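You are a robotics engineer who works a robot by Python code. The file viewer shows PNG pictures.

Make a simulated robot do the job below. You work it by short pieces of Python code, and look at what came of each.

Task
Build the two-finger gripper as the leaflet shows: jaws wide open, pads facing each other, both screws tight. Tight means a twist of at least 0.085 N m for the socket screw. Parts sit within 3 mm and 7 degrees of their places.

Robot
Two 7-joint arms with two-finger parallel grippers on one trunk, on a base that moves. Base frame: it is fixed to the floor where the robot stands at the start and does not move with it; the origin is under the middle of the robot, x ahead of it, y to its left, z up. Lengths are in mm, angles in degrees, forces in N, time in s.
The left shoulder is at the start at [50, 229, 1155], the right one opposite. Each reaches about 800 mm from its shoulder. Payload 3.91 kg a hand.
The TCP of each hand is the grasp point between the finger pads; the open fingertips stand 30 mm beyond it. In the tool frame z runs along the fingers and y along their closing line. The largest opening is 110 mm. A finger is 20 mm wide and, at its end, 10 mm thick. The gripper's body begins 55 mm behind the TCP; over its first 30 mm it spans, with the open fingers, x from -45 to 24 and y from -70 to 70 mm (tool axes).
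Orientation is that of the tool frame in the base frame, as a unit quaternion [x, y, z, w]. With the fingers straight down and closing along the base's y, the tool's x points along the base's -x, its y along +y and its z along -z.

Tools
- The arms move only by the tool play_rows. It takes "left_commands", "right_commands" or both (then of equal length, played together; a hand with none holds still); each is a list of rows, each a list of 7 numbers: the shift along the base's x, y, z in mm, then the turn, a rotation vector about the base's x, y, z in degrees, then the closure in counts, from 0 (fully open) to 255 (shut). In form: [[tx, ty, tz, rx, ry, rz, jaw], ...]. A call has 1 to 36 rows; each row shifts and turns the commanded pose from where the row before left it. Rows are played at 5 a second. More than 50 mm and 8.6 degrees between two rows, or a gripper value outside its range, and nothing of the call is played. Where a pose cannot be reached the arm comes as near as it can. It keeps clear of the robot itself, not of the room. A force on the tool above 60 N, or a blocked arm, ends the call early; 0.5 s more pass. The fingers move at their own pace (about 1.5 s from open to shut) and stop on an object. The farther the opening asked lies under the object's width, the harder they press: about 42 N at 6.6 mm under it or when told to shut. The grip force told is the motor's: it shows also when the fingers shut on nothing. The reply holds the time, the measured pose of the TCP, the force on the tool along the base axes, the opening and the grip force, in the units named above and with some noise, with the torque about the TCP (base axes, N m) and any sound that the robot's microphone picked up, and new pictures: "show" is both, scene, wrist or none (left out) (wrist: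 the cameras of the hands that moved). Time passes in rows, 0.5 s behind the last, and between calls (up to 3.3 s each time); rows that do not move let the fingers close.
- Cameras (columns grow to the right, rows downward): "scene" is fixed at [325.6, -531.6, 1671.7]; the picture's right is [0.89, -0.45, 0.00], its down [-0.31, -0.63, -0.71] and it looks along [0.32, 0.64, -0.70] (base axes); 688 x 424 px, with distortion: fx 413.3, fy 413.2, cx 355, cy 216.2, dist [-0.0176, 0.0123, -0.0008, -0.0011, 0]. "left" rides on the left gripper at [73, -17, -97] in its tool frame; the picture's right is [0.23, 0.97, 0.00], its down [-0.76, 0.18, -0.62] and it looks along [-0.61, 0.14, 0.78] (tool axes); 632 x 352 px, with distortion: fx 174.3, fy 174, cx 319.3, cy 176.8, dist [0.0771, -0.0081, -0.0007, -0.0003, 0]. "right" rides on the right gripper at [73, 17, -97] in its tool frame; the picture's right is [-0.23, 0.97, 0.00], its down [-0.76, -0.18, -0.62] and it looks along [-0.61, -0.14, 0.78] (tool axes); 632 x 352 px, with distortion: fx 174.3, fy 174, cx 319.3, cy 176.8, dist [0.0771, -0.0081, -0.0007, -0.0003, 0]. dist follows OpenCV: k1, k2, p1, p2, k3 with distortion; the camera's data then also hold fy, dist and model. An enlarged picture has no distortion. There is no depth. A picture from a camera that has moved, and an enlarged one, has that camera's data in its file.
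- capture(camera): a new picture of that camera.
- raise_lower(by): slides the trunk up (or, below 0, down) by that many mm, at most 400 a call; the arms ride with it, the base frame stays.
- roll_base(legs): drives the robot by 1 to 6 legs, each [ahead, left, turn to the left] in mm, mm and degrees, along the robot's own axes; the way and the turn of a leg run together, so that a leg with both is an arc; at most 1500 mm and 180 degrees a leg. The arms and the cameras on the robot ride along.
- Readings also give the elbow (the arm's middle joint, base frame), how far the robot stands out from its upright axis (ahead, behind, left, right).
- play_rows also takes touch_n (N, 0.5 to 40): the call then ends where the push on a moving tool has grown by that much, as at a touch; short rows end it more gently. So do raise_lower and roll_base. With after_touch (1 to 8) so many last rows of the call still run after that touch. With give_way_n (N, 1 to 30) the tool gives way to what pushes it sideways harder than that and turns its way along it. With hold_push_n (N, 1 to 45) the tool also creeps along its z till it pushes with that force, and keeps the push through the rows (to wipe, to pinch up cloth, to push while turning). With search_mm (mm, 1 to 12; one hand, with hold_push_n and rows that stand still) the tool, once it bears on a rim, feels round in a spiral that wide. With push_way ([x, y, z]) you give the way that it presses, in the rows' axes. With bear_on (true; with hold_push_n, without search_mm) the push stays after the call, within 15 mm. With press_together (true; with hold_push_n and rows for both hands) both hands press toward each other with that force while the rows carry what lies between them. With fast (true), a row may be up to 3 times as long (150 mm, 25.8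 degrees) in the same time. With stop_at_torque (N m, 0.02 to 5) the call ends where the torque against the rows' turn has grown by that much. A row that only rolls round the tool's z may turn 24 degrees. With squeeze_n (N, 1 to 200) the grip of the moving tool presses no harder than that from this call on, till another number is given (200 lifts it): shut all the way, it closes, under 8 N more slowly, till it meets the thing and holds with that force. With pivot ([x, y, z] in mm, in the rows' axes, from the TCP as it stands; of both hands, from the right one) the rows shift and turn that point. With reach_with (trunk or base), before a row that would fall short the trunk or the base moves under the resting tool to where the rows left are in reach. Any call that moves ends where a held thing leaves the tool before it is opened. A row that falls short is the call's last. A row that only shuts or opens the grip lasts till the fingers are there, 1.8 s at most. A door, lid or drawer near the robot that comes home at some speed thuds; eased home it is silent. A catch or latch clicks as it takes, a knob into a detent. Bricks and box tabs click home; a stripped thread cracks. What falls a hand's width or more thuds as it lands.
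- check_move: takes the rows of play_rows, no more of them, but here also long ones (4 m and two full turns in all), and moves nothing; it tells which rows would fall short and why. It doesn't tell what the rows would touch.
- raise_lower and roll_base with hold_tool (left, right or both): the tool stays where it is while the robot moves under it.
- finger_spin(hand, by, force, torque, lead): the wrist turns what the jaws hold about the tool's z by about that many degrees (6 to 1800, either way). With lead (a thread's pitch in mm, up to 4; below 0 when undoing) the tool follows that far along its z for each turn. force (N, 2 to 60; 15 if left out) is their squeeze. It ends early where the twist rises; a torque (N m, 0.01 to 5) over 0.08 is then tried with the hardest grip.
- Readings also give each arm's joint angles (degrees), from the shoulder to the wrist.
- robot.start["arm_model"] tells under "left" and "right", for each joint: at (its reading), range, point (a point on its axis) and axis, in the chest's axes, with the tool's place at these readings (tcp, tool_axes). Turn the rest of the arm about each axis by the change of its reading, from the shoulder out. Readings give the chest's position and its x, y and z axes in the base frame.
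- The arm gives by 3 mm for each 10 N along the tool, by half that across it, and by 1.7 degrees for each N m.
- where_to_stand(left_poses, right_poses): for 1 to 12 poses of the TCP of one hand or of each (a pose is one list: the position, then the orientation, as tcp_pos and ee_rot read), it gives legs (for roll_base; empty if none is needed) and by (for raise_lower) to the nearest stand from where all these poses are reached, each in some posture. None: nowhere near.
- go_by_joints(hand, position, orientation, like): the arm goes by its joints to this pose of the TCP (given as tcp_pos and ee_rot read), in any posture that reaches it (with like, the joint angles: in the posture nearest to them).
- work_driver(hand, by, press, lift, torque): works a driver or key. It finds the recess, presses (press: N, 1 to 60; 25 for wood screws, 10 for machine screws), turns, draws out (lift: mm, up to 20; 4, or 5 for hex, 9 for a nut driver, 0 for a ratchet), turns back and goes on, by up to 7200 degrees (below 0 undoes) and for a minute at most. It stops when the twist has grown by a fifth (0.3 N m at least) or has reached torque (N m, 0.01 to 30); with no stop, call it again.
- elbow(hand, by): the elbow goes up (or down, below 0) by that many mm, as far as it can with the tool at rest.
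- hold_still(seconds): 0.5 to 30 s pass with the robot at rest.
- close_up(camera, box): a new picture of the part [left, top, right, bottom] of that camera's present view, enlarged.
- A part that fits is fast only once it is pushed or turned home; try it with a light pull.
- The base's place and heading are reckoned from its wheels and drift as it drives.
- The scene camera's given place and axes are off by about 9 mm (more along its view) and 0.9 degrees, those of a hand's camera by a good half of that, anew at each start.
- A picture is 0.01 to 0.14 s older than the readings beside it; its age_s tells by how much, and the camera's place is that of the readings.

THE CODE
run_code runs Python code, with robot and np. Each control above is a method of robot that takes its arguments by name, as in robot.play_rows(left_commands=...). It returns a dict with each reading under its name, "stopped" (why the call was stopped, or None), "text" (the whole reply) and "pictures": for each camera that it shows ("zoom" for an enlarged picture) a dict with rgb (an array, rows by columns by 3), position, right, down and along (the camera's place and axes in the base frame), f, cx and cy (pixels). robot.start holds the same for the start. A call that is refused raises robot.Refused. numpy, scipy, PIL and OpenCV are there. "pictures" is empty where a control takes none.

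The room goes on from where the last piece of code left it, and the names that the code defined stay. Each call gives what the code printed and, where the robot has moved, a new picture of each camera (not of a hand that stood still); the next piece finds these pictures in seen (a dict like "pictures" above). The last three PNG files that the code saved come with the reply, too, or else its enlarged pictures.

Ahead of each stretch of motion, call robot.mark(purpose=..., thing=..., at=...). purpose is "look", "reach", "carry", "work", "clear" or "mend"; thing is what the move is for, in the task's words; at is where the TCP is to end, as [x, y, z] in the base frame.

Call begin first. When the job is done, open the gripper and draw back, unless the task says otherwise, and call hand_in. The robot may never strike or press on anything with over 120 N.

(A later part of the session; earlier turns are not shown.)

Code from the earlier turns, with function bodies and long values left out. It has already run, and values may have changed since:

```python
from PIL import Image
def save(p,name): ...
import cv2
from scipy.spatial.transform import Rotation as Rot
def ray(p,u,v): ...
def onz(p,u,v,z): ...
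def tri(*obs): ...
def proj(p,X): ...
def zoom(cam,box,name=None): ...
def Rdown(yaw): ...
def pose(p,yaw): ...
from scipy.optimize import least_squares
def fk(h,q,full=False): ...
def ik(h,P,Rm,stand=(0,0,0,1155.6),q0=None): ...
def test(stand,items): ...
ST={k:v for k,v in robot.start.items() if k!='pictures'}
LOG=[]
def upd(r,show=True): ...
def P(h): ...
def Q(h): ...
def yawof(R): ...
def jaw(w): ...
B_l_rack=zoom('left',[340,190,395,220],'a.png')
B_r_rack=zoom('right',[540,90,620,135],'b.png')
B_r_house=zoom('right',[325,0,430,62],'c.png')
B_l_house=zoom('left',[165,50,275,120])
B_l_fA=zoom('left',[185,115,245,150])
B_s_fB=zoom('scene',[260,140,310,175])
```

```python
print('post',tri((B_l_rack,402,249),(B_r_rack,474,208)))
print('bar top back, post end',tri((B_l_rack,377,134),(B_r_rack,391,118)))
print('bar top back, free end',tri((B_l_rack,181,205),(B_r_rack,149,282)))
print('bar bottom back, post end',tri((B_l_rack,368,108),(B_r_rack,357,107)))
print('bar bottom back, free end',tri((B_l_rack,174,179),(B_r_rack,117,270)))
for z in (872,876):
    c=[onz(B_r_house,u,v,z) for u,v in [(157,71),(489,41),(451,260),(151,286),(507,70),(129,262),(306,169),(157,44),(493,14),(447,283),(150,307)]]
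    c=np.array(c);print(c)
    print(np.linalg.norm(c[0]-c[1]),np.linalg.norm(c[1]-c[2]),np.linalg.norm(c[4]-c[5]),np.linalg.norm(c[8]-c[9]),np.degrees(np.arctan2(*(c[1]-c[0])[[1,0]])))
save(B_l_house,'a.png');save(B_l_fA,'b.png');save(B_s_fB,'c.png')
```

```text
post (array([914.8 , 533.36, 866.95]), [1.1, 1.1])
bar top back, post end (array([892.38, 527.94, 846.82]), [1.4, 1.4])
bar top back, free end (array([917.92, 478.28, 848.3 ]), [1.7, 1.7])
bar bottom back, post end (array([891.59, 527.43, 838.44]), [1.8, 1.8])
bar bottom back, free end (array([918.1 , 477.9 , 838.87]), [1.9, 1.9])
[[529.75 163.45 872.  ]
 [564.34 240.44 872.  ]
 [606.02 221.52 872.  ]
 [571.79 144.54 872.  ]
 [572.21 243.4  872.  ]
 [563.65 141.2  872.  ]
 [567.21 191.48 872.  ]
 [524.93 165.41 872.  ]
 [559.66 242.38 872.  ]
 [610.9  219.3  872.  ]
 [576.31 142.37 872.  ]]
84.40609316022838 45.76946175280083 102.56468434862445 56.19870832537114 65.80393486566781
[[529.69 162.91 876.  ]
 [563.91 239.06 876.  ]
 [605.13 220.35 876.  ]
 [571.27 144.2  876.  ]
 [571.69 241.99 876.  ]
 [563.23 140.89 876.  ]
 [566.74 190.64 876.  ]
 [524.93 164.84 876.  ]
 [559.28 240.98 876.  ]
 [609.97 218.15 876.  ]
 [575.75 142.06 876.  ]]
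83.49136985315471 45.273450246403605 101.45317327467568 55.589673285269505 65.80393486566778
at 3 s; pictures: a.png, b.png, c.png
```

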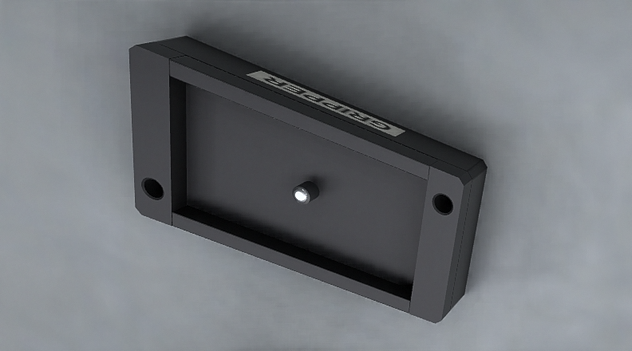

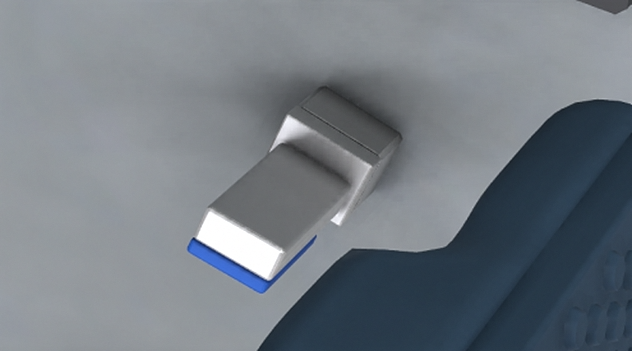

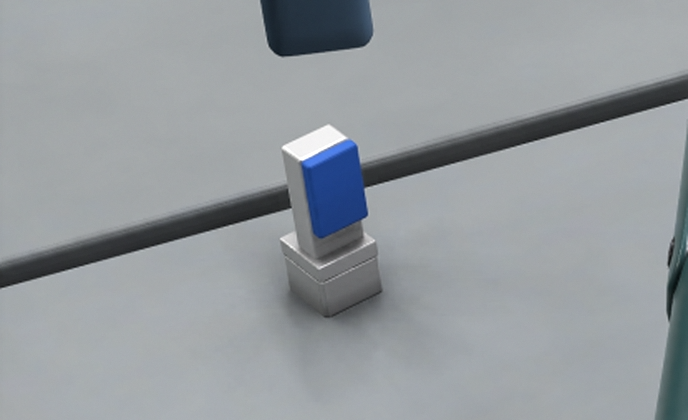

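```python
def draw(p,pts,name,lines=(),scale=1,col=(255,0,0)):
    im=np.ascontiguousarray(p['rgb'].copy())
    if scale!=1: im=cv2.resize(im,None,fx=scale,fy=scale,interpolation=cv2.INTER_CUBIC)
    uv=(proj(p,pts)+0.5)*scale-0.5
    for i,j in lines: cv2.line(im,tuple(np.round(uv[i]*16).astype(int)),tuple(np.round(uv[j]*16).astype(int)),col,1,cv2.LINE_AA,4)
    if not len(lines):
        for q in uv: cv2.circle(im,tuple(np.round(q*16).astype(int)),32,col,1,cv2.LINE_AA,4)
    Image.fromarray(im).save(name)
def T2W(h,pts): return Q(h).apply(np.array(pts,float))+P(h)
def fingerbox(w,s):
    return [[x,s*y,z] for z in (30,-10) for (x,y) in [(-10,w/2),(10,w/2),(10,w/2+10),(-10,w/2+10)]]
BOXL=[(0,1),(1,2),(2,3),(3,0),(4,5),(5,6),(6,7),(7,4),(0,4),(1,5),(2,6),(3,7)]
fl1=zoom('left',[170,115,290,200]);draw(fl1,T2W('left',fingerbox(110,-1)),'a.png',BOXL,2)
fl2=zoom('left',[350,145,470,225]);draw(fl2,T2W('left',fingerbox(110,1)),'b.png',BOXL,2)
print(Q('left').inv().apply(fl1['position']-P('left')),Q('left').inv().apply([fl1['right'],fl1['down'],fl1['along']]))
```

```text
[ 73.28 -14.32 -97.8 ] [[ 0.23  0.97  0.  ]
 [-0.76  0.18 -0.62]
 [-0.61  0.14  0.78]]
at 3 s; pictures: a.png, b.png
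```

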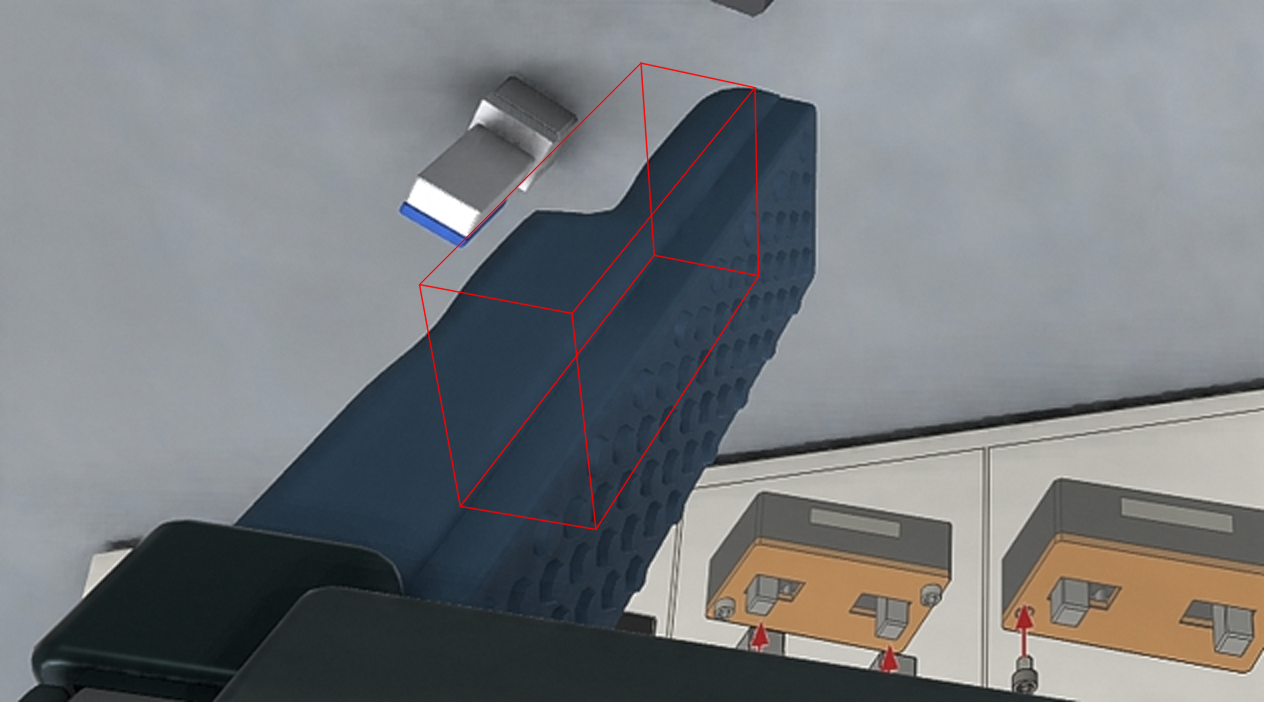

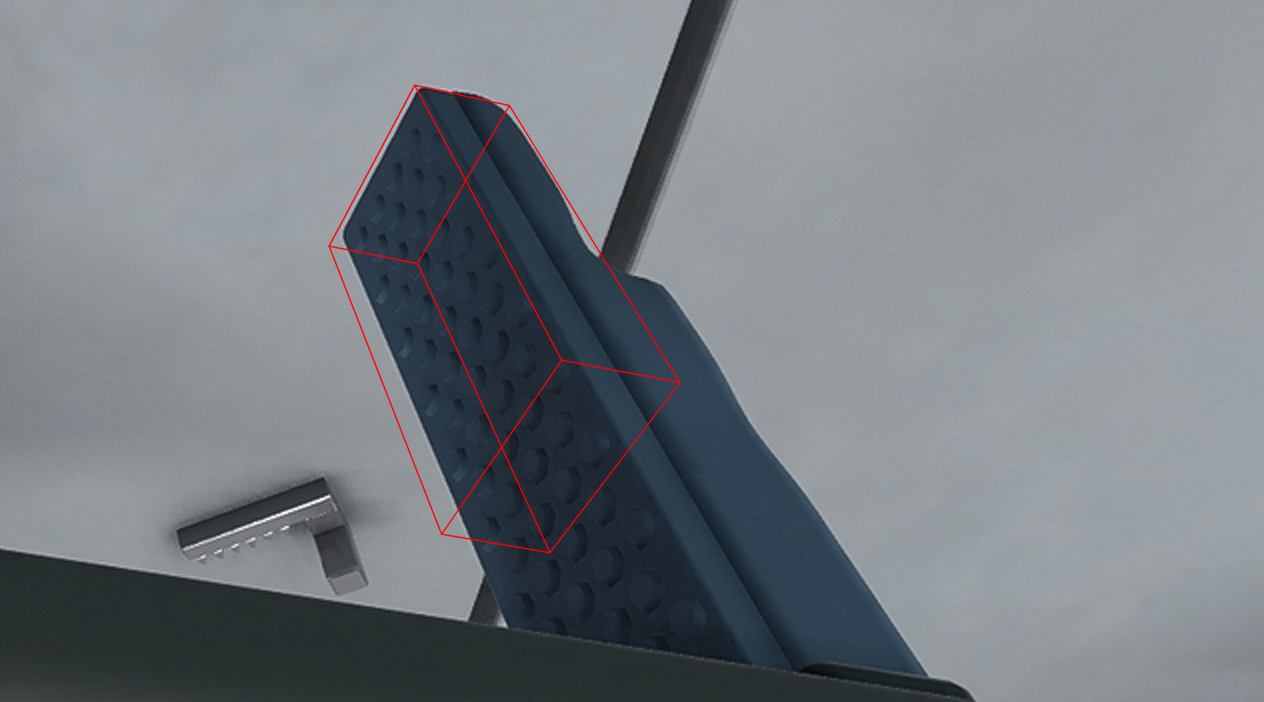

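```python
from scipy.interpolate import PchipInterpolator
JAW={'left':0.,'right':0.}
def mkrows(h,wps,step=40.,rstep=7.5,start=None,nmin=2,n=None):
    """wps: list of (pos, Rot or yaw or None, opening or None)"""
    p0,R0_=(P(h),Q(h)) if start is None else start
    ps=[np.array(p0,float)];rv=[np.zeros(3)];js=[JAW[h]];Rs=[R0_]
    for p,R,w in wps:
        ps.append(ps[-1] if p is None else np.array(p,float))
        if R is None: R=Rs[-1]
        elif not isinstance(R,Rot): R=Rdown(R)
        rv.append(rv[-1]+(R*Rs[-1].inv()).as_rotvec(degrees=True));Rs.append(R)
        js.append(js[-1] if w is None else jaw(w))
    ps=np.array(ps);rv=np.array(rv)
    d=np.maximum(np.maximum(np.linalg.norm(np.diff(ps,axis=0),axis=1)/step,np.linalg.norm(np.diff(rv,axis=0),axis=1)/rstep),1e-3)
    s=np.r_[0,np.cumsum(d)]
    fp=PchipInterpolator(s,ps);fr=PchipInterpolator(s,np.arange(len(s)))
    def Rat(x):
        k=float(fr(x));i=min(int(k),len(Rs)-2)
        return Rot.from_rotvec((Rs[i+1]*Rs[i].inv()).as_rotvec()*(k-i))*Rs[i]
    N=n or max(nmin,int(np.ceil(s[-1]))+2)
    while True:
        v=np.minimum(1,np.minimum(np.arange(N)+0.7,N-np.arange(N)-0.4)/2.2);t=np.r_[0,np.cumsum(v)]/v.sum()*s[-1];t[-1]=s[-1]
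        pp=fp(t);RR=[Rat(x) for x in t];jj=np.interp(t,s,js)
        rows=[list(map(float,np.r_[pp[i+1]-pp[i],(RR[i+1]*RR[i].inv()).as_rotvec(degrees=True),jj[i+1]])) for i in range(N)]
        a=np.array(rows)
        if np.linalg.norm(a[:,:3],axis=1).max()<49.5 and np.linalg.norm(a[:,3:6],axis=1).max()<8.5: return rows
        N+=1
def brief(r,h):
    print('t',r['time_s'],h,r[h+'_tcp_pos'],'yaw %.1f'%yawof(Q(h)),'tilt',(Q(h).apply([0,0,1])[:2]*57.3).round(2),'F',r[h+'_force'],'M',r[h+'_moment'],'w',r[h+'_gripper_width'],'gf',r[h+'_gripper_force'],'chest',r['chest position'],'stopped:',r['stopped'])
    known=('time_s','left_','right_','trunk travel','robot x','stands out','chest ')
    for l in r['text'].split('\n'):
        if not l.startswith(known): print('   >',l)
def play(h,rows,**kw):
    r=upd(robot.play_rows(**{h+'_commands':rows},**kw),False);JAW[h]=rows[-1][6];brief(r,h);return r
def chk(h,rows):
    t=robot.check_move(**{h+'_commands':rows})['text'];print(len(rows),'rows:',t)
def camoff(h):
    p=robot.capture(camera=h)['pictures'][h]
    return Q(h).inv().apply(p['position']-P(h))
print(camoff('right'))
rows=mkrows('left',[([720,480,1065],None if False else 8,70),([850,505,985],27,40)])
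chk('left',rows)
rows2=mkrows('left',[([720,480,1065],8,70),([850,505,985],27,40),([915,533,925],27,30),([915,533,884],27,30)])
chk('left',rows2)
```

```text
[ 72.24  18.51 -97.94]
11 rows: every row is in reach
15 rows: every row is in reach
at 3 s; pictures: scene
```

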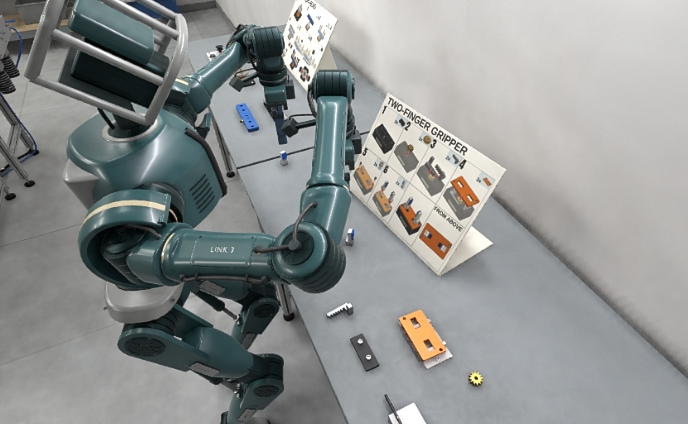

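```python
def snap(h):
    return dict(P=P(h),Q=Q(h),w=ST[h+'_gripper_width'],q=np.array(ST[h+'_joint angles']),chest=np.array(ST['chest position']),cax=np.array(ST['chest axes']))
def fkworld(h):
    p,T=fk(h,ST[h+'_joint angles']);A=np.array(ST['chest axes']).T
    return A@p+np.array(ST['chest position']),Rot.from_matrix(A@T)
print('fk',fkworld('left')[0],P('left'),fkworld('right')[0],P('right'))
robot.mark(purpose='reach',thing='second rack',at=[915,533,884])
play('left',rows)
print(camoff('left'),fkworld('left')[0])
C1=robot.capture(camera='left')['pictures']['left']
def zoomat(cam,X,half=55,name=None,pic=None):
    p=pic or robot.capture(camera=cam)['pictures'][cam]
    u,v=proj(p,X)[0];H,W=p['rgb'].shape[:2];hh=half*H/W
    u=np.clip(u,half,W-half);v=np.clip(v,hh,H-hh)
    return zoom(cam,[u-half,v-hh,u+half,v+hh],name)
C1_rack=zoomat('left',[910,515,855],55,'a.png')
C1_f=zoomat('left',T2W('left',[0,0,28]),55,'b.png')
```

```text
fk [ 564.32  370.31 1124.95] [ 564.1  369.5 1125.6] [ 591.39   76.6  1143.64] [ 589.8   76.8 1143.3]
t 6.3 left [850.0, 504.1, 983.4] yaw 27.0 tilt [ 0.16 -0.2 ] F [0.8, 0.2, 0.5] M [-0.03, 0.0, 0.01] w 39.6 gf 0.0 chest [224.6, 275.7, 1154.8] stopped: None
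   > left joints allow a turn about the tool's z of: [50.0, -290.0]
[ 72.89 -13.79 -98.01] [848.46 505.78 985.  ]
at 6 s; pictures: scene, left, a.png, b.png
```

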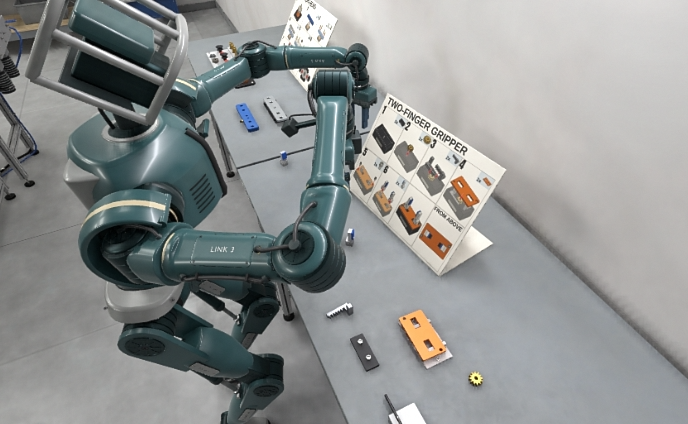

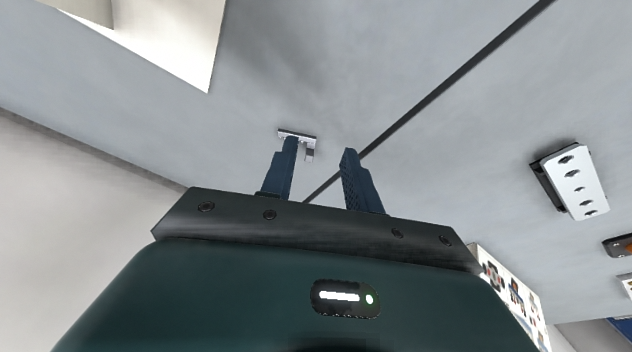

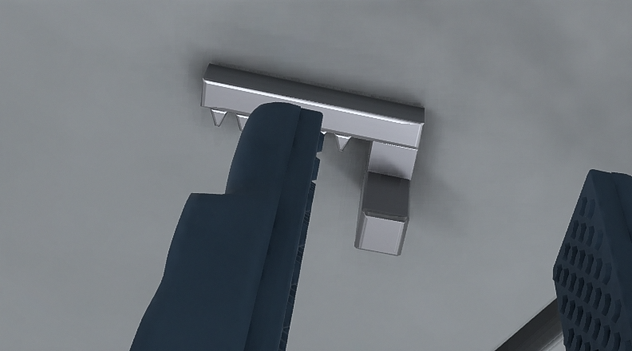

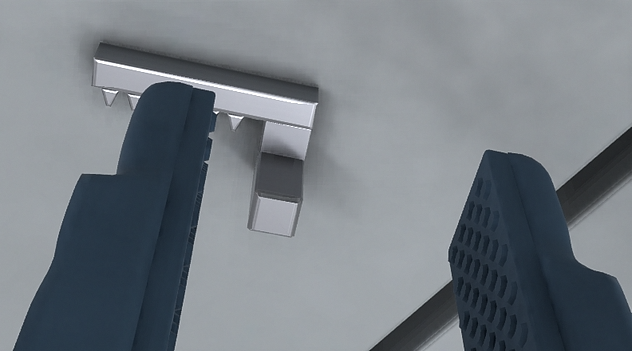

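```python
for i in range(4):
    r=upd(robot.hold_still(seconds=0.5),False)
    p=robot.capture(camera='left')['pictures']['left'];p2=robot.capture(camera='right')['pictures']['right']
    print(r['left_tcp_pos'],r['left_ee_rot'],r['left_joint angles'],p['position'],np.round(p['along'],4).tolist(),r['chest position'],'|',r['right_tcp_pos'],p2['position'],r['left_gripper_width'])
```

```text
[850.0, 504.1, 983.4] [-0.234, 0.972, -0.001, 0.002] [91.5, 52.7, -88.6, 72.1, -89.9, 92.5, -118.7] [ 791.   459.1 1081.3] [0.48, 0.3986, -0.7814] [224.6, 275.7, 1154.8] | [591.8, 77.4, 1144.2] [ 525.4  111.3 1241.1] 39.6
[850.0, 504.1, 983.4] [-0.234, 0.972, -0.001, 0.002] [91.5, 52.7, -88.6, 72.1, -89.9, 92.5, -118.7] [ 791.   459.1 1081.4] [0.48, 0.3986, -0.7814] [224.6, 275.7, 1154.8] | [591.8, 77.4, 1144.2] [ 525.4  111.3 1241.1] 39.6
[850.0, 504.1, 983.5] [-0.234, 0.972, -0.001, 0.002] [91.5, 52.7, -88.6, 72.1, -89.9, 92.5, -118.7] [ 791.   459.1 1081.4] [0.4801, 0.3986, -0.7814] [224.6, 275.7, 1154.8] | [591.8, 77.4, 1144.2] [ 525.4  111.3 1241.1] 39.6
[850.0, 504.0, 983.4] [-0.234, 0.972, -0.001, 0.001] [91.5, 52.7, -88.6, 72.1, -89.9, 92.5, -118.7] [ 791.   459.  1081.4] [0.4801, 0.3985, -0.7814] [224.6, 275.7, 1154.8] | [591.8, 77.4, 1144.2] [ 525.4  111.3 1241.1] 39.6
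at 8 s; pictures: scene
```

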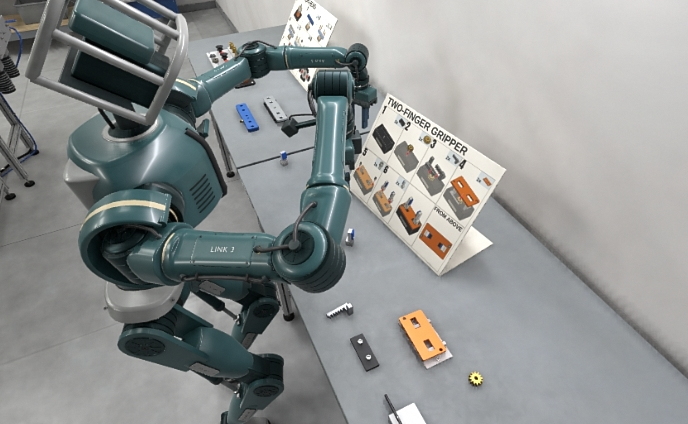

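```python
from scipy.ndimage import map_coordinates, gaussian_filter
def gray(p):
    if '_g' not in p: p['_g']=gaussian_filter(p['rgb'].astype(float),(0.7,0.7,0))
    return p['_g']
def edgepts(p,a,b,w=4,n=None):
    g=gray(p);a=np.array(a,float);b=np.array(b,float);L=np.linalg.norm(b-a);t=(b-a)/L;nn=np.array([-t[1],t[0]])
    n=n or max(6,int(L/2));ss=np.arange(-w,w+.01,.25);out=[]
    for k in np.linspace(0,1,n):
        c=a+(b-a)*k;q=c[None]+ss[:,None]*nn
        v=np.stack([map_coordinates(g[...,i],[q[:,1],q[:,0]],order=3,prefilter=False,mode='nearest') for i in range(3)],1)
        d=np.linalg.norm(np.gradient(v,axis=0),axis=1);j=int(np.argmax(d))
        lo,hi=max(0,j-5),min(len(ss),j+6);ww=np.clip(d[lo:hi]-0.5*d[j],0,None)
        out.append(c+nn*(ww@ss[lo:hi])/max(ww.sum(),1e-9))
    return np.array(out)
def fitline(p,a,b,w=4):
    E=edgepts(p,a,b,w)
    vx,vy,x0,y0=cv2.fitLine(E.astype(np.float32),cv2.DIST_HUBER,0.3,0.01,0.01).ravel()
    return np.array([-vy,vx,vy*x0-vx*y0],float)
def isect(l1,l2):
    x=np.cross(l1,l2);return x[:2]/x[2]
def crop(p,c,half=40,scale=6,marks=(),gain=1.0,gamma=1.0):
    x0,y0=int(c[0]-half),int(c[1]-half)
    M=np.array([[scale,0,-x0*scale],[0,scale,-y0*scale]],float)
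    src=(np.clip((p['rgb']/255.)**gamma*gain,0,1)*255).astype(np.uint8)
    im=cv2.warpAffine(src,M,(2*half*scale,2*half*scale),flags=cv2.INTER_CUBIC)
    st=10 if half<=60 else 20
    for x in range((x0//st+1)*st,x0+2*half,st):
        cv2.line(im,((x-x0)*scale,0),((x-x0)*scale,8),(255,255,0),1);cv2.putText(im,str(x),((x-x0)*scale-12,20),0,0.35,(255,255,0),1)
    for y in range((y0//st+1)*st,y0+2*half,st):
        cv2.line(im,(0,(y-y0)*scale),(8,(y-y0)*scale),(255,255,0),1);cv2.putText(im,str(y),(10,(y-y0)*scale+4),0,0.35,(255,255,0),1)
    for m in marks:
        cv2.drawMarker(im,(int(round((m[0]-x0)*scale)),int(round((m[1]-y0)*scale))),(255,0,0),cv2.MARKER_CROSS,9,1)
    return im
def sheet(ims,name,cols=None):
    cols=cols or len(ims);rows_=[]
    for i in range(0,len(ims),cols):
        r_=ims[i:i+cols];r_=r_+[np.zeros_like(ims[0])]*(cols-len(r_));rows_.append(np.hstack(r_))
    Image.fromarray(np.vstack(rows_)).save(name)
sheet([crop(fl1,(385,90),70,4,gamma=.7),crop(fl2,(205,90),70,4,gamma=.7),crop(C1_f,(190,140),70,4,gamma=.7),crop(C1_f,(490,210),70,4,gamma=.7)],'a.png',2)
```

```text
at 8 s; pictures: a.png
```

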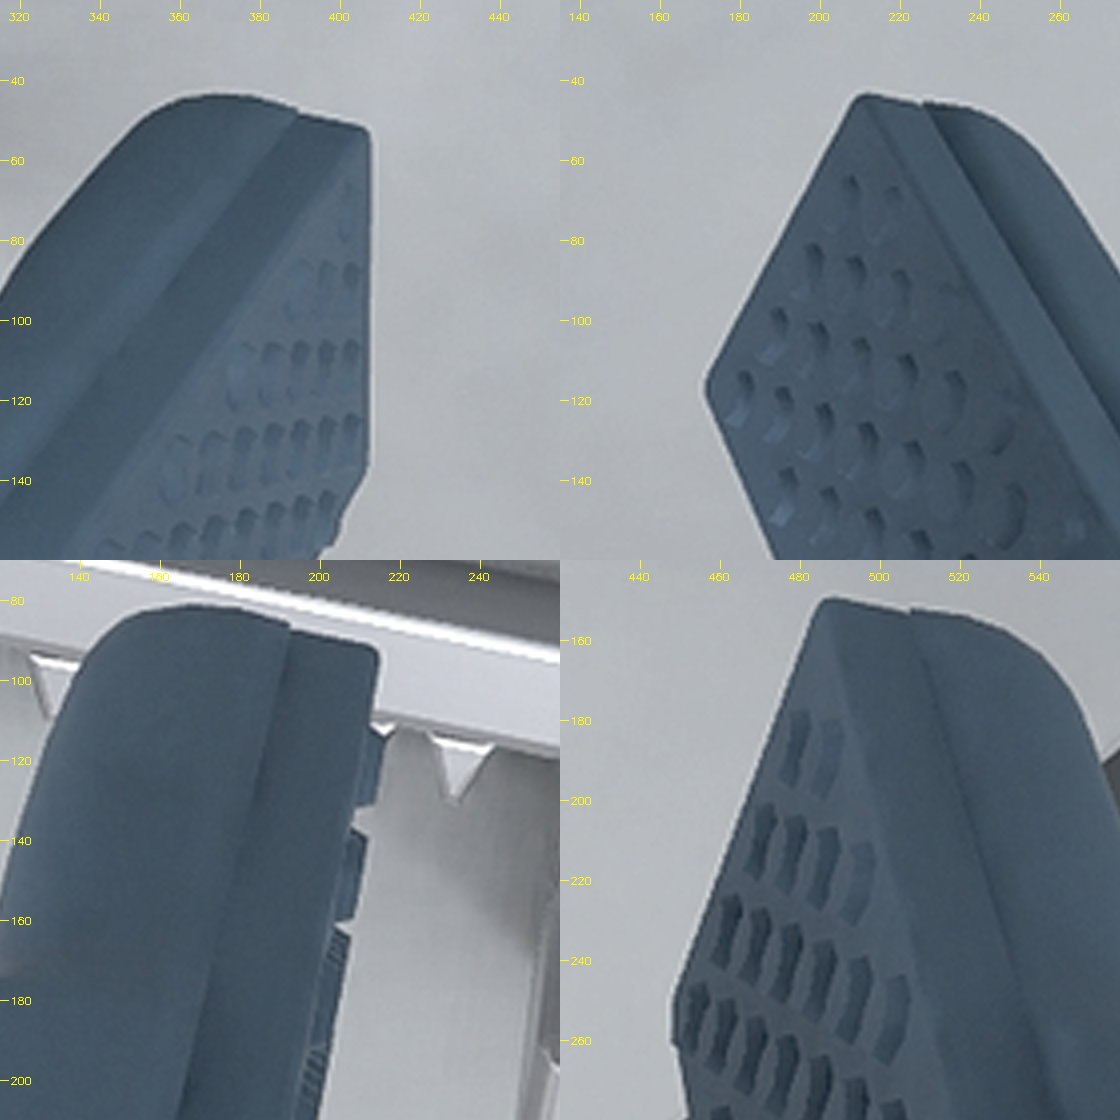

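```python
def nrm(p,u,v):
    if 'dist' in p and p.get('dist') is not None:
        K=np.array([[p['f'],0,p['cx']],[0,p.get('fy',p['f']),p['cy']],[0,0,1.]])
        return cv2.undistortPoints(np.array([[[u,v]]],float),K,np.array(p['dist'],float))[0,0]
    return np.array([(u-p['cx'])/p['f'],(v-p['cy'])/p['f']])
def axes(p): 
    return Rot.from_matrix(np.array([p['right'],p['down'],p['along']]).T)
NOMR={}
for h in ('left','right'):
    NOMR[h]=Rot.from_quat([(Rot.from_quat(robot.start[h+'_ee_rot']).inv()*axes(robot.start['pictures'][h])).as_quat(),(Q(h).inv()*axes(robot.capture(camera=h)['pictures'][h])).as_quat()])
    print(NOMR[h].as_matrix().round(4).tolist(),(NOMR[h][0].inv()*NOMR[h][1]).as_rotvec(degrees=True));NOMR[h]=NOMR[h].mean()
NOMT={'left':np.array([73,-17,-97.]),'right':np.array([73,17,-97.])}
FOBS={'left':[],'right':[]}
def addf(h,p,w,s,kind,uv): FOBS[h].append((w,s,kind,nrm(p,*uv),p['f']))
addf('left',fl1,110.1,-1,'N',(389.3,47.8));addf('left',fl2,110.1,1,'N',(225.5,46));addf('left',C1_f,39.6,-1,'N',(192.5,86.5));addf('left',C1_f,39.6,1,'N',(507.5,152.8))
addf('left',fl1,110.1,-1,'A',(407.6,51.8));addf('left',fl2,110.1,1,'A',(209,43));addf('left',C1_f,39.6,-1,'A',(215.5,91.5));addf('left',C1_f,39.6,1,'A',(485.7,149))
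addf('left',fl1,110.1,-1,'B',(407.2,136.5));addf('left',fl2,110.1,1,'B',(170.5,117.5));addf('left',C1_f,39.6,1,'B',(447.5,251))
def fres(h,dt,dr,g):
    xa,da,dn,xn=g;Rc=Rot.from_rotvec(dr,degrees=True)*NOMR[h];t=NOMT[h]+dt;o=[]
    for w,s,k,n,f in FOBS[h]:
        X={'N':[xn,s*(w/2+dn),30],'A':[xa,s*(w/2+da),30],'B':[-xa,s*(w/2+da),30]}[k]
        c=Rc.inv().apply(X-t);o+=list((c[:2]/c[2]-n)*f/(0.7 if k!='B' else 1.2))
    return np.array(o)
def f(x): return np.r_[fres('left',x[:3],x[3:6],x[6:10]),x[:3]/4,x[3:6]/0.4,(x[6]-10)/1,(x[9]-x[6])/.3]
s=least_squares(f,np.r_[np.zeros(6),10,0,3,10]);print(s.x,s.fun,np.sqrt(np.diag(np.linalg.inv(s.jac.T@s.jac))))
```

```text
[[[0.2268, -0.7617, -0.607], [0.9739, 0.1757, 0.1434], [-0.0026, -0.6237, 0.7817]], [[0.226, -0.7613, -0.6078], [0.9741, 0.1789, 0.1382], [0.0035, -0.6233, 0.782]]] [ 0.03 -0.3  -0.19]
[[[-0.2261, -0.7607, -0.6085], [0.9741, -0.1769, -0.1408], [-0.0005, -0.6246, 0.781]], [[-0.2299, -0.7627, -0.6046], [0.9732, -0.1788, -0.1445], [0.0022, -0.6216, 0.7833]]] [ 0.22 -0.26  0.08]
[ 4.24 -2.62 -8.42 -0.36  0.01 -0.2   9.67  0.82  4.27  9.74] [ 0.36 -0.34 -0.15  0.11 -0.58 -0.27 -0.42  0.28  0.28 -0.04  1.21  0.16  0.15  0.36 -0.34 -0.23 -0.15  0.41 -0.01 -0.89 -0.04  0.29  1.06 -0.66
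 -2.1  -0.89  0.03 -0.49 -0.33  0.24] [0.92 0.58 0.56 0.19 0.37 0.1  0.09 0.1  0.1  0.11]
at 8 s; pictures: none, as the robot has not moved
```

```python
CAL={'left':(s.x[:3].copy(),s.x[3:6].copy()),'right':(np.zeros(3),np.zeros(3))}
def camR(h): return Rot.from_rotvec(CAL[h][1],degrees=True)*NOMR[h]
def camT(h): return NOMT[h]+CAL[h][0]
def recam(p,h,Pt=None,Qt=None):
    """picture with calibrated camera pose; tool pose from the picture's own data unless given"""
    if Qt is None: Qt=axes(p)*NOMR[h].inv()
    if Pt is None: Pt=np.array(p['position'])-Qt.apply(NOMT[h])
    if not isinstance(Qt,Rot): Qt=Rdown(Qt)
    M=(Qt*camR(h)).as_matrix();q=dict(p);q.update(position=np.array(Pt)+Qt.apply(camT(h)),right=M[:,0],down=M[:,1],along=M[:,2]);return q
a=recam(B_l_rack,'left',[564.3,370.4,1125.5],-15);b=recam(C1_rack,'left',[849.3,505.5,984.3],27)
print('post',tri((a,402,249),(b,381,235)))
print('bar top back, post end',tri((a,377,134),(b,423,123)))
print('bar top back, free end',tri((a,181,205),(b,203,80)))
print('bar bottom back, post end',tri((a,368,108),(b,424,107)))
print('bar bottom back, free end',tri((a,174,179),(b,209,64)))
```

```text
post (array([896.93, 526.62, 887.44]), [0.3, 0.3])
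bar top back, post end (array([875.82, 521.91, 866.94]), [0.4, 0.4])
bar top back, free end (array([901.1 , 474.45, 866.91]), [0.9, 0.9])
bar bottom back, post end (array([875.92, 522.03, 857.57]), [0.5, 0.5])
bar bottom back, free end (array([901.36, 474.24, 857.43]), [1.0, 1.0])
at 8 s; pictures: none, as the robot has not moved
```

```python
CMD={'left':[np.array([850,505,985.]),27.],'right':[np.array([590.8,77,1143.7]),-15.]}
def rowsto(h,wps,**kw):
    return mkrows(h,wps,start=(CMD[h][0],Rdown(CMD[h][1])),**kw)
def go(h,wps,step=40.,rstep=7.5,n=None,nmin=2,**kw):
    rows=rowsto(h,wps,step=step,rstep=rstep,n=n,nmin=nmin)
    return run(h,rows,**kw)
def run(h,rows,**kw):
    r=play(h,rows,**kw);a=np.array(rows)
    CMD[h]=[CMD[h][0]+a[:,:3].sum(0),CMD[h][1]+a[:,5].sum()]
    report(h);return r
def report(h):
    p=robot.capture(camera=h)['pictures'][h];Qc=axes(p)*NOMR[h].inv();pc=np.array(p['position'])-Rdown(CMD[h][1]).apply(NOMT[h])
    pf,Qf=fkworld(h);R0_=Rdown(CMD[h][1]).inv()
    print('   cmd',CMD[h][0],round(CMD[h][1],2),'| read-cmd',P(h)-CMD[h][0],'cam-cmd',pc-CMD[h][0],'fk-cmd',pf-CMD[h][0])
    print('   rot err read',(Q(h)*R0_).as_rotvec(degrees=True),'cam',(Qc*R0_).as_rotvec(degrees=True),'fk',(Qf*R0_).as_rotvec(degrees=True))
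report('left');report('right')
go('left',[([908,530,935],27,30)],step=30)
C2_rack=zoomat('left',[905,513,858],55,'a.png')
C2_f=zoomat('left',T2W('left',[0,0,28]),55,'b.png')
```

```text
cmd [850. 505. 985.] 27.0 | read-cmd [ 0.  -1.  -1.6] cam-cmd [-1.67  2.29 -0.6 ] fk-cmd [-1.72  0.52  0.03]
   rot err read [-0.08 -0.14  0.07] cam [-0.23 -0.24  0.05] fk [-0.16 -0.19 -0.  ]
   cmd [ 590.8   77.  1143.7] -15.0 | read-cmd [1.  0.4 0.5] cam-cmd [ 0.71 -1.01  0.4 ] fk-cmd [-0.01  0.78  0.9 ]
   rot err read [-0.01 -0.11  0.18] cam [-0.03  0.02  0.07] fk [-0.01 -0.02  0.12]
t 10.0 left [907.9, 532.6, 934.3] yaw 27.1 tilt [-0.06 -0.25] F [0.3, 0.7, -0.7] M [0.04, -0.01, -0.03] w 29.9 gf 0.0 chest [224.6, 275.7, 1154.8] stopped: None
   > left joints allow a turn about the tool's z of: [30.0, -300.0]
   cmd [908. 530. 935.] 27.0 | read-cmd [-0.1  2.6 -0.7] cam-cmd [1.03 2.99 0.4 ] fk-cmd [-0.04  1.58 -0.09]
   rot err read [-0.25  0.06  0.07] cam [-0.1   0.14  0.09] fk [-0.19  0.12  0.02]
at 10 s; pictures: scene, left, a.png, b.png
```

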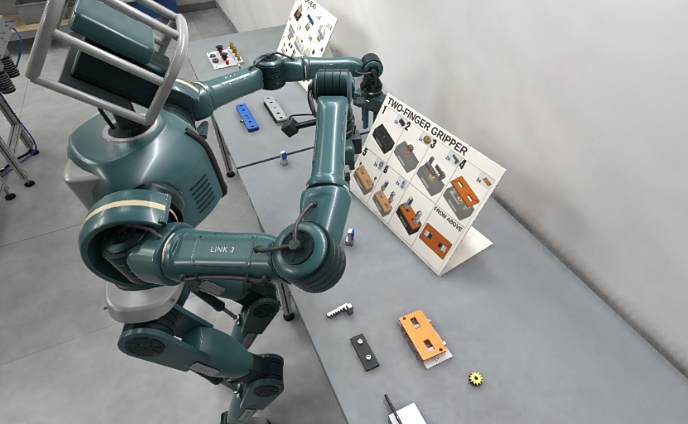

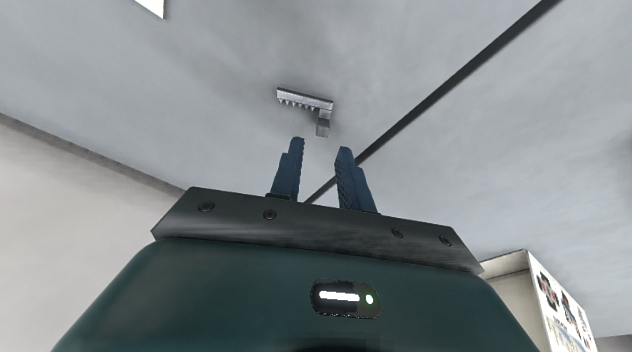

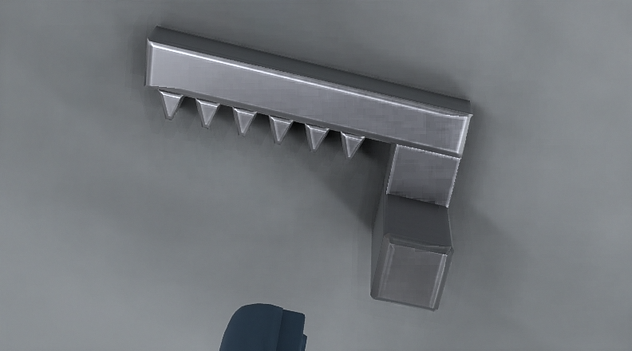

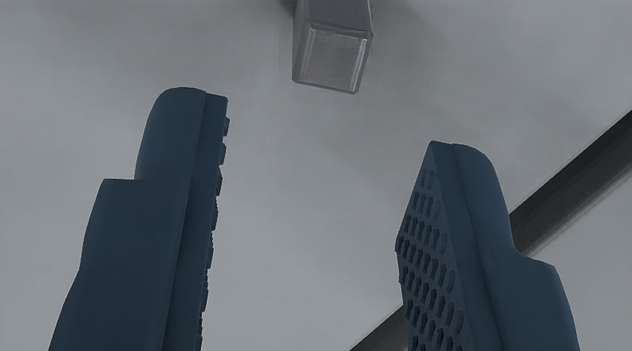

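```python
def best(h):
    p=robot.capture(camera=h)['pictures'][h];Qc=axes(p)*NOMR[h].inv();pf,Qf=fkworld(h)
    Qb=Rot.from_quat([Qf.as_quat(),Q(h).as_quat(),Qc.as_quat()]).mean(weights=[.6,.2,.2])
    pc=np.array(p['position'])-Qb.apply(NOMT[h])
    return 0.6*pf+0.2*P(h)+0.2*pc,Qb
poseB=(np.array([564.3,370.4,1125.5]),Rdown(-14.85))
poseC1=(np.array([848.6,505.6,984.6]),Rot.from_rotvec([-.16,-.19,.03],degrees=True)*Rdown(27))
poseC2=best('left');print(poseC2[0])
a=recam(B_l_rack,'left',*poseB);b=recam(C1_rack,'left',*poseC1);c=recam(C2_rack,'left',*poseC2)
for n,(ua,ub,uc) in dict(post=((402,249),(381,235),(410,277)),tb_p=((377,134),(423,123),(469,117)),tb_f=((181,205),(203,80),(150,41)),bb_p=((368,108),(424,107),(469,101)),bb_f=((174,179),(209,64),(158,26))).items():
    print(n,tri((a,*ua),(b,*ub)),tri((b,*ub),(c,*uc)),tri((a,*ua),(c,*uc)))
sheet([crop(C2_rack,(200,70),70,4,gamma=.7),crop(C2_rack,(420,140),70,4,gamma=.7),crop(C2_rack,(410,260),70,4,gamma=.7),crop(C2_rack,(300,110),70,4,gamma=.7)],'a.png',2)
```

```text
[908.12 532.01 934.83]
post (array([897.03, 527.26, 886.93]), [0.1, 0.1]) (array([900.09, 528.93, 881.28]), [0.2, 0.2]) (array([898.73, 527.73, 885.51]), [0.3, 0.3])
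tb_p (array([875.75, 522.39, 866.58]), [0.1, 0.1]) (array([878.61, 524.26, 859.41]), [0.2, 0.2]) (array([877.74, 522.99, 864.73]), [0.3, 0.3])
tb_f (array([900.9 , 474.8 , 866.98]), [0.4, 0.4]) (array([902.87, 475.75, 862.64]), [0.2, 0.2]) (array([902.06, 475.34, 865.81]), [0.7, 0.7])
bb_p (array([875.88, 522.49, 857.19]), [0.1, 0.1]) (array([877.93, 524.11, 851.76]), [0.1, 0.1]) (array([877.32, 523.04, 855.8 ]), [0.0, 0.0])
bb_f (array([901.19, 474.58, 857.48]), [0.5, 0.5]) (array([902.54, 475.41, 854.29]), [0.1, 0.1]) (array([902.05, 474.96, 856.58]), [0.6, 0.6])
at 10 s; pictures: a.png
```

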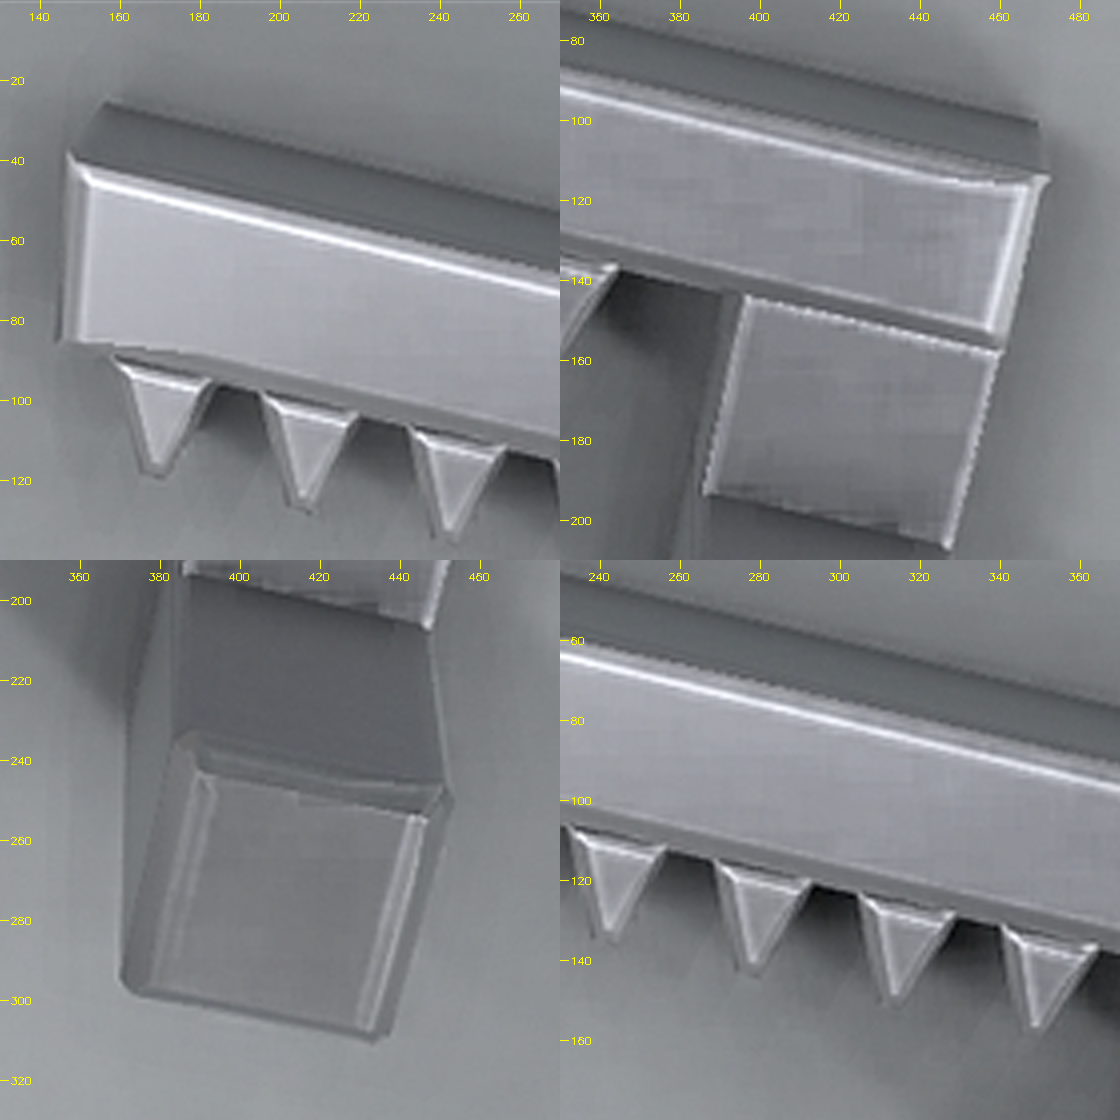

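```python
tips=[(169.5,118),(206,126.5),(242,134.5),(278,142),(314,149.5),(349,156.5)]
for z in (850,855,860,865):
    X=np.array([onz(c,u,v,z) for u,v in tips]);d=X[-1]-X[0]
    e0=onz(c,147,38,z);e1=onz(c,472,114.5,z)
    print(z,np.linalg.norm(d)/5,np.degrees(np.arctan2(d[1],d[0])),np.linalg.norm(e1-e0),np.degrees(np.arctan2(*(e1-e0)[[1,0]])))
fr1=zoom('right',[195,135,305,215]);fr2=zoom('right',[350,110,460,190])
sheet([crop(fr1,(310,120),80,4,gamma=.7),crop(fr2,(260,120),80,4,gamma=.7)],'a.png',2)
```

```text
850 6.594654211254858 118.26954184320262 58.125276346423 117.67478163800953
855 6.421598022908228 118.26954184320256 56.59995925641709 117.67478163800945
860 6.248541834561607 118.26954184320246 55.07464216641127 117.67478163800956
865 6.075485646214988 118.26954184320256 53.54932507640535 117.67478163800948
at 10 s; pictures: a.png
```

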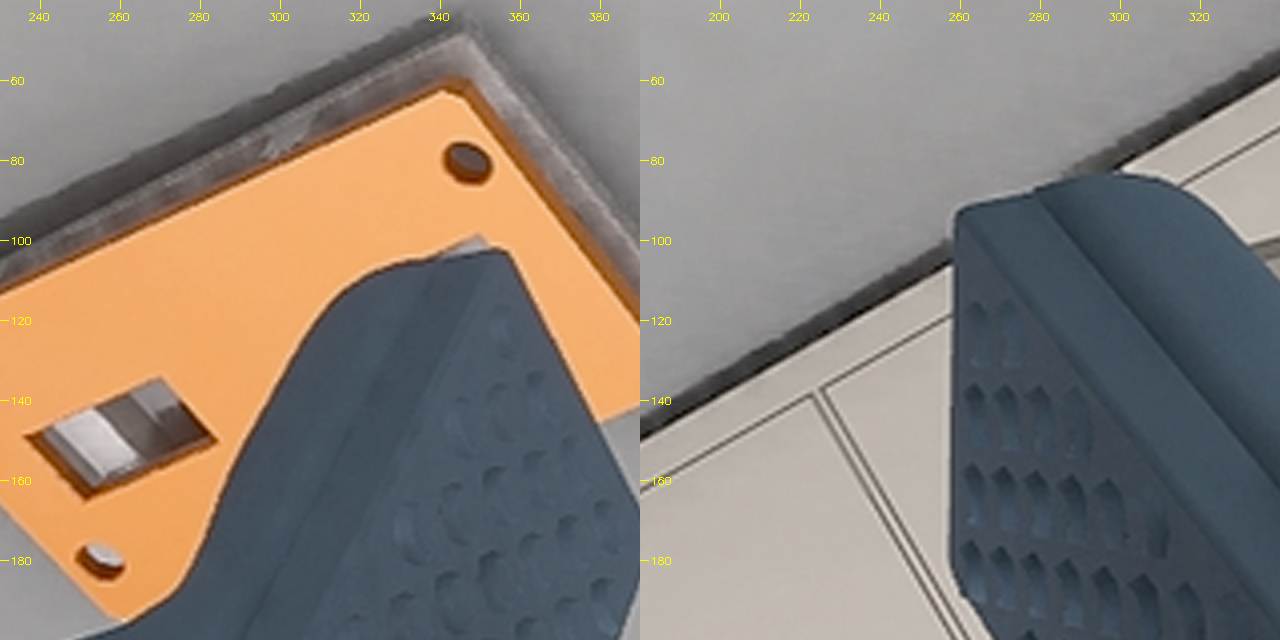

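```python
addf('right',fr1,109.7,-1,'N',(339.5,104.3));addf('right',fr2,109.7,1,'N',(278.5,87.5))
addf('right',fr1,109.7,-1,'A',(356.7,101.5));addf('right',fr2,109.7,1,'A',(258.5,92.3));addf('right',fr2,109.7,1,'B',(257.3,184.5))
addf('left',C2_f,29.9,-1,'N',(206,92));addf('left',C2_f,29.9,1,'N',(453,144))
FOBS['left']=FOBS['left'][:-2]
def f(x): return np.r_[fres('left',x[:3],x[3:6],x[12:16]),fres('right',x[6:9],x[9:12],x[12:16]),x[:3]/5,x[3:6]/0.4,x[6:9]/5,x[9:12]/.4,(x[12]-10)/1,(x[15]-x[12])/.3]
s=least_squares(f,np.r_[np.zeros(12),10,0,3,10]);print(s.x,s.fun,np.sqrt(np.diag(np.linalg.inv(s.jac.T@s.jac))))
for z in (878,880,882):
    X=np.array([onz(c,u,v,z) for u,v in [(384,233),(454,247),(437,311),(370,297)]]);print(z,X.mean(0),np.linalg.norm(X-np.roll(X,1,0),axis=1))
for z in (859,):
    X=np.array([onz(c,u,v,z) for u,v in [(147,38),(472,114.5),(460,158),(448,207),(386,194),(144.5,86)]+tips])
    d=np.array([np.cos(np.radians(118)),np.sin(np.radians(118)),0]);e=np.array([d[1],-d[0],0])
    print(np.c_[(X-X[1])@d,(X-X[1])@e],X[1])
```

```text
[ 4.5  -2.61 -8.34 -0.36 -0.07 -0.19  6.63 -2.18 -5.98  0.12  0.18  0.03  9.72  0.81  4.29  9.81] [ 0.26 -0.47  0.03 -0.01 -0.73 -0.47 -0.17  0.14  0.46  0.05  1.07  0.13  0.33  0.44 -0.51 -0.24 -0.02  0.74 -0.26 -0.67 -0.3   0.61  0.79  0.08
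 -0.02  0.41 -0.99 -0.04  0.17  0.15  0.03 -1.12  0.9  -0.52 -1.67 -0.89 -0.17 -0.48  1.33 -0.44 -1.2   0.29  0.45  0.06 -0.28  0.32] [0.91 0.58 0.56 0.19 0.37 0.1  0.9  1.12 0.57 0.33 0.38 0.18 0.08 0.1  0.1  0.1 ]
878 [900.47 529.36 878.  ] [11.64 11.93 11.86 11.93]
880 [899.83 528.75 880.  ] [11.5  11.78 11.71 11.78]
882 [899.19 528.14 882.  ] [11.35 11.64 11.57 11.63]
[[-55.38  -0.31]
 [  0.     0.  ]
 [ -0.14   7.57]
 [ -0.04  16.52]
 [-11.56  16.59]
 [-55.29   7.28]
 [-50.75  11.61]
 [-44.47  11.7 ]
 [-38.22  11.71]
 [-31.92  11.65]
 [-25.56  11.58]
 [-19.33  11.47]] [878.1  524.24 859.  ]
at 10 s; pictures: none, as the robot has not moved
```

```python
CAL={'left':(s.x[:3].copy(),s.x[3:6].copy()),'right':(s.x[6:9].copy(),s.x[9:12].copy())};FG=s.x[12:16].copy()
c=recam(C2_rack,'left',*poseC2)
X=np.array([onz(c,u,v,880) for u,v in [(384,233),(454,247),(437,311),(370,297)]]).mean(0);print(X)
off=poseC2[0]-CMD['left'][0];print(off)
tgt=np.array([X[0],X[1],895])-off*0.7
robot.mark(purpose='reach',thing='second rack',at=[float(X[0]),float(X[1]),895])
go('left',[([tgt[0],tgt[1],915],28,28),(tgt,28,28)],step=14,touch_n=8)
poseC3=best('left');print(poseC3[0])
C3=zoomat('left',T2W('left',[5,-10,30]),60,'a.png')
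```

```text
[899.82 528.74 880.  ]
[ 0.12  2.01 -0.17]
t 12.1 left [900.3, 528.4, 894.2] yaw 28.1 tilt [-0.11 -0.03] F [0.0, 0.9, 0.3] M [0.02, -0.01, 0.0] w 27.9 gf 0.1 chest [224.6, 275.7, 1154.8] stopped: None
   > left joints allow a turn about the tool's z of: [40.0, -300.0]
   cmd [899.73 527.33 895.12] 28.0 | read-cmd [ 0.57  1.07 -0.92] cam-cmd [ 0.74  3.85 -0.32] fk-cmd [-0.19  2.5  -0.55]
   rot err read [-0.03  0.11  0.13] cam [-0.09  0.16  0.26] fk [-0.05  0.04  0.28]
[899.81 529.85 894.52]
at 12 s; pictures: scene, left, a.png
```

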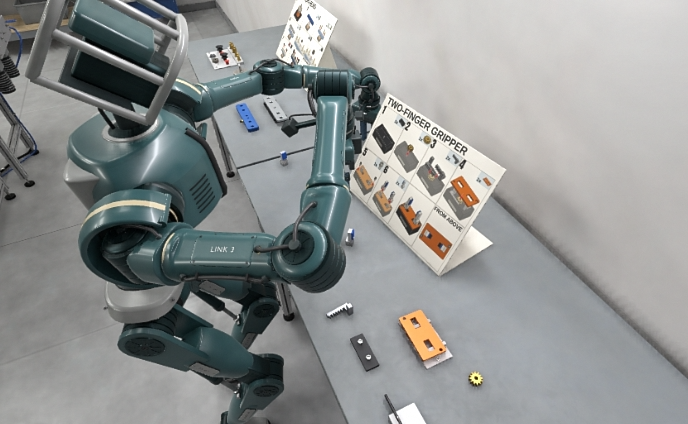

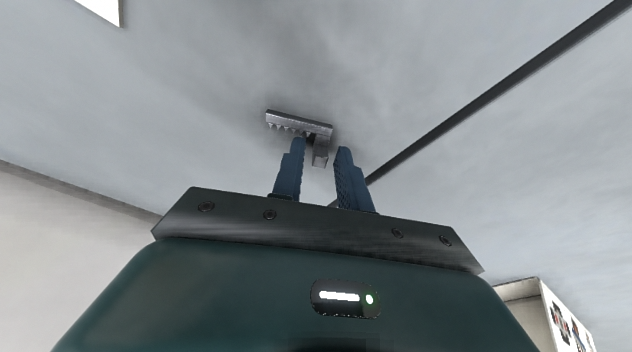

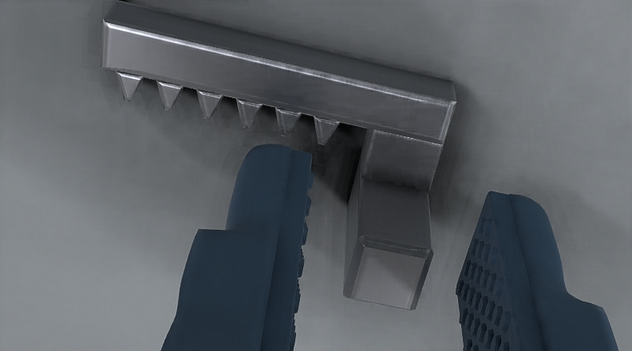

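```python
def box(x0,x1,y0,y1,z0,z1): return [[x,y,z] for z in (z0,z1) for x,y in [(x0,y0),(x1,y0),(x1,y1),(x0,y1)]]
def wire(boxes):
    pts=[];L=[]
    for b in boxes:
        n=len(pts);pts+=box(*b);L+=[(i+n,j+n) for i,j in BOXL]
    return np.array(pts,float),L
def place(pts,X,ang): return Rot.from_euler('z',ang,degrees=True).apply(pts)+np.array(X,float)
# rack frame: x toward post end, y to the left (bar side)
RK,RKL=wire([(-49.6,5.8,14.9,22.4,0,9),(-5.8,5.8,5.9,14.9,0,9),(-5.8,5.8,-5.9,5.9,0,30)])
n=len(RK);RK=np.vstack([RK]+[[[-44.95+6.283*k-2,14.9,9],[-44.95+6.283*k,10.5,9],[-44.95+6.283*k+2,14.9,9]] for k in range(6)])
for k in range(6): RKL+=[(n+3*k,n+3*k+1),(n+3*k+1,n+3*k+2)]
c3=recam(C3,'left',*poseC3)
draw(c3,place(RK,[899.8,528.8,850],118),'a.png',RKL,2)
print(tri((c,469,117),(c3,455,102)),tri((c,150,41),(c3,105,23)),tri((c,410,277),(c3,390,277)))
```

```text
(array([877.61, 523.41, 863.41]), [0.5, 0.5]) (array([902.18, 476.29, 864.3 ]), [0.4, 0.4]) (array([899.38, 528.87, 882.27]), [0.6, 0.6])
at 12 s; pictures: a.png
```

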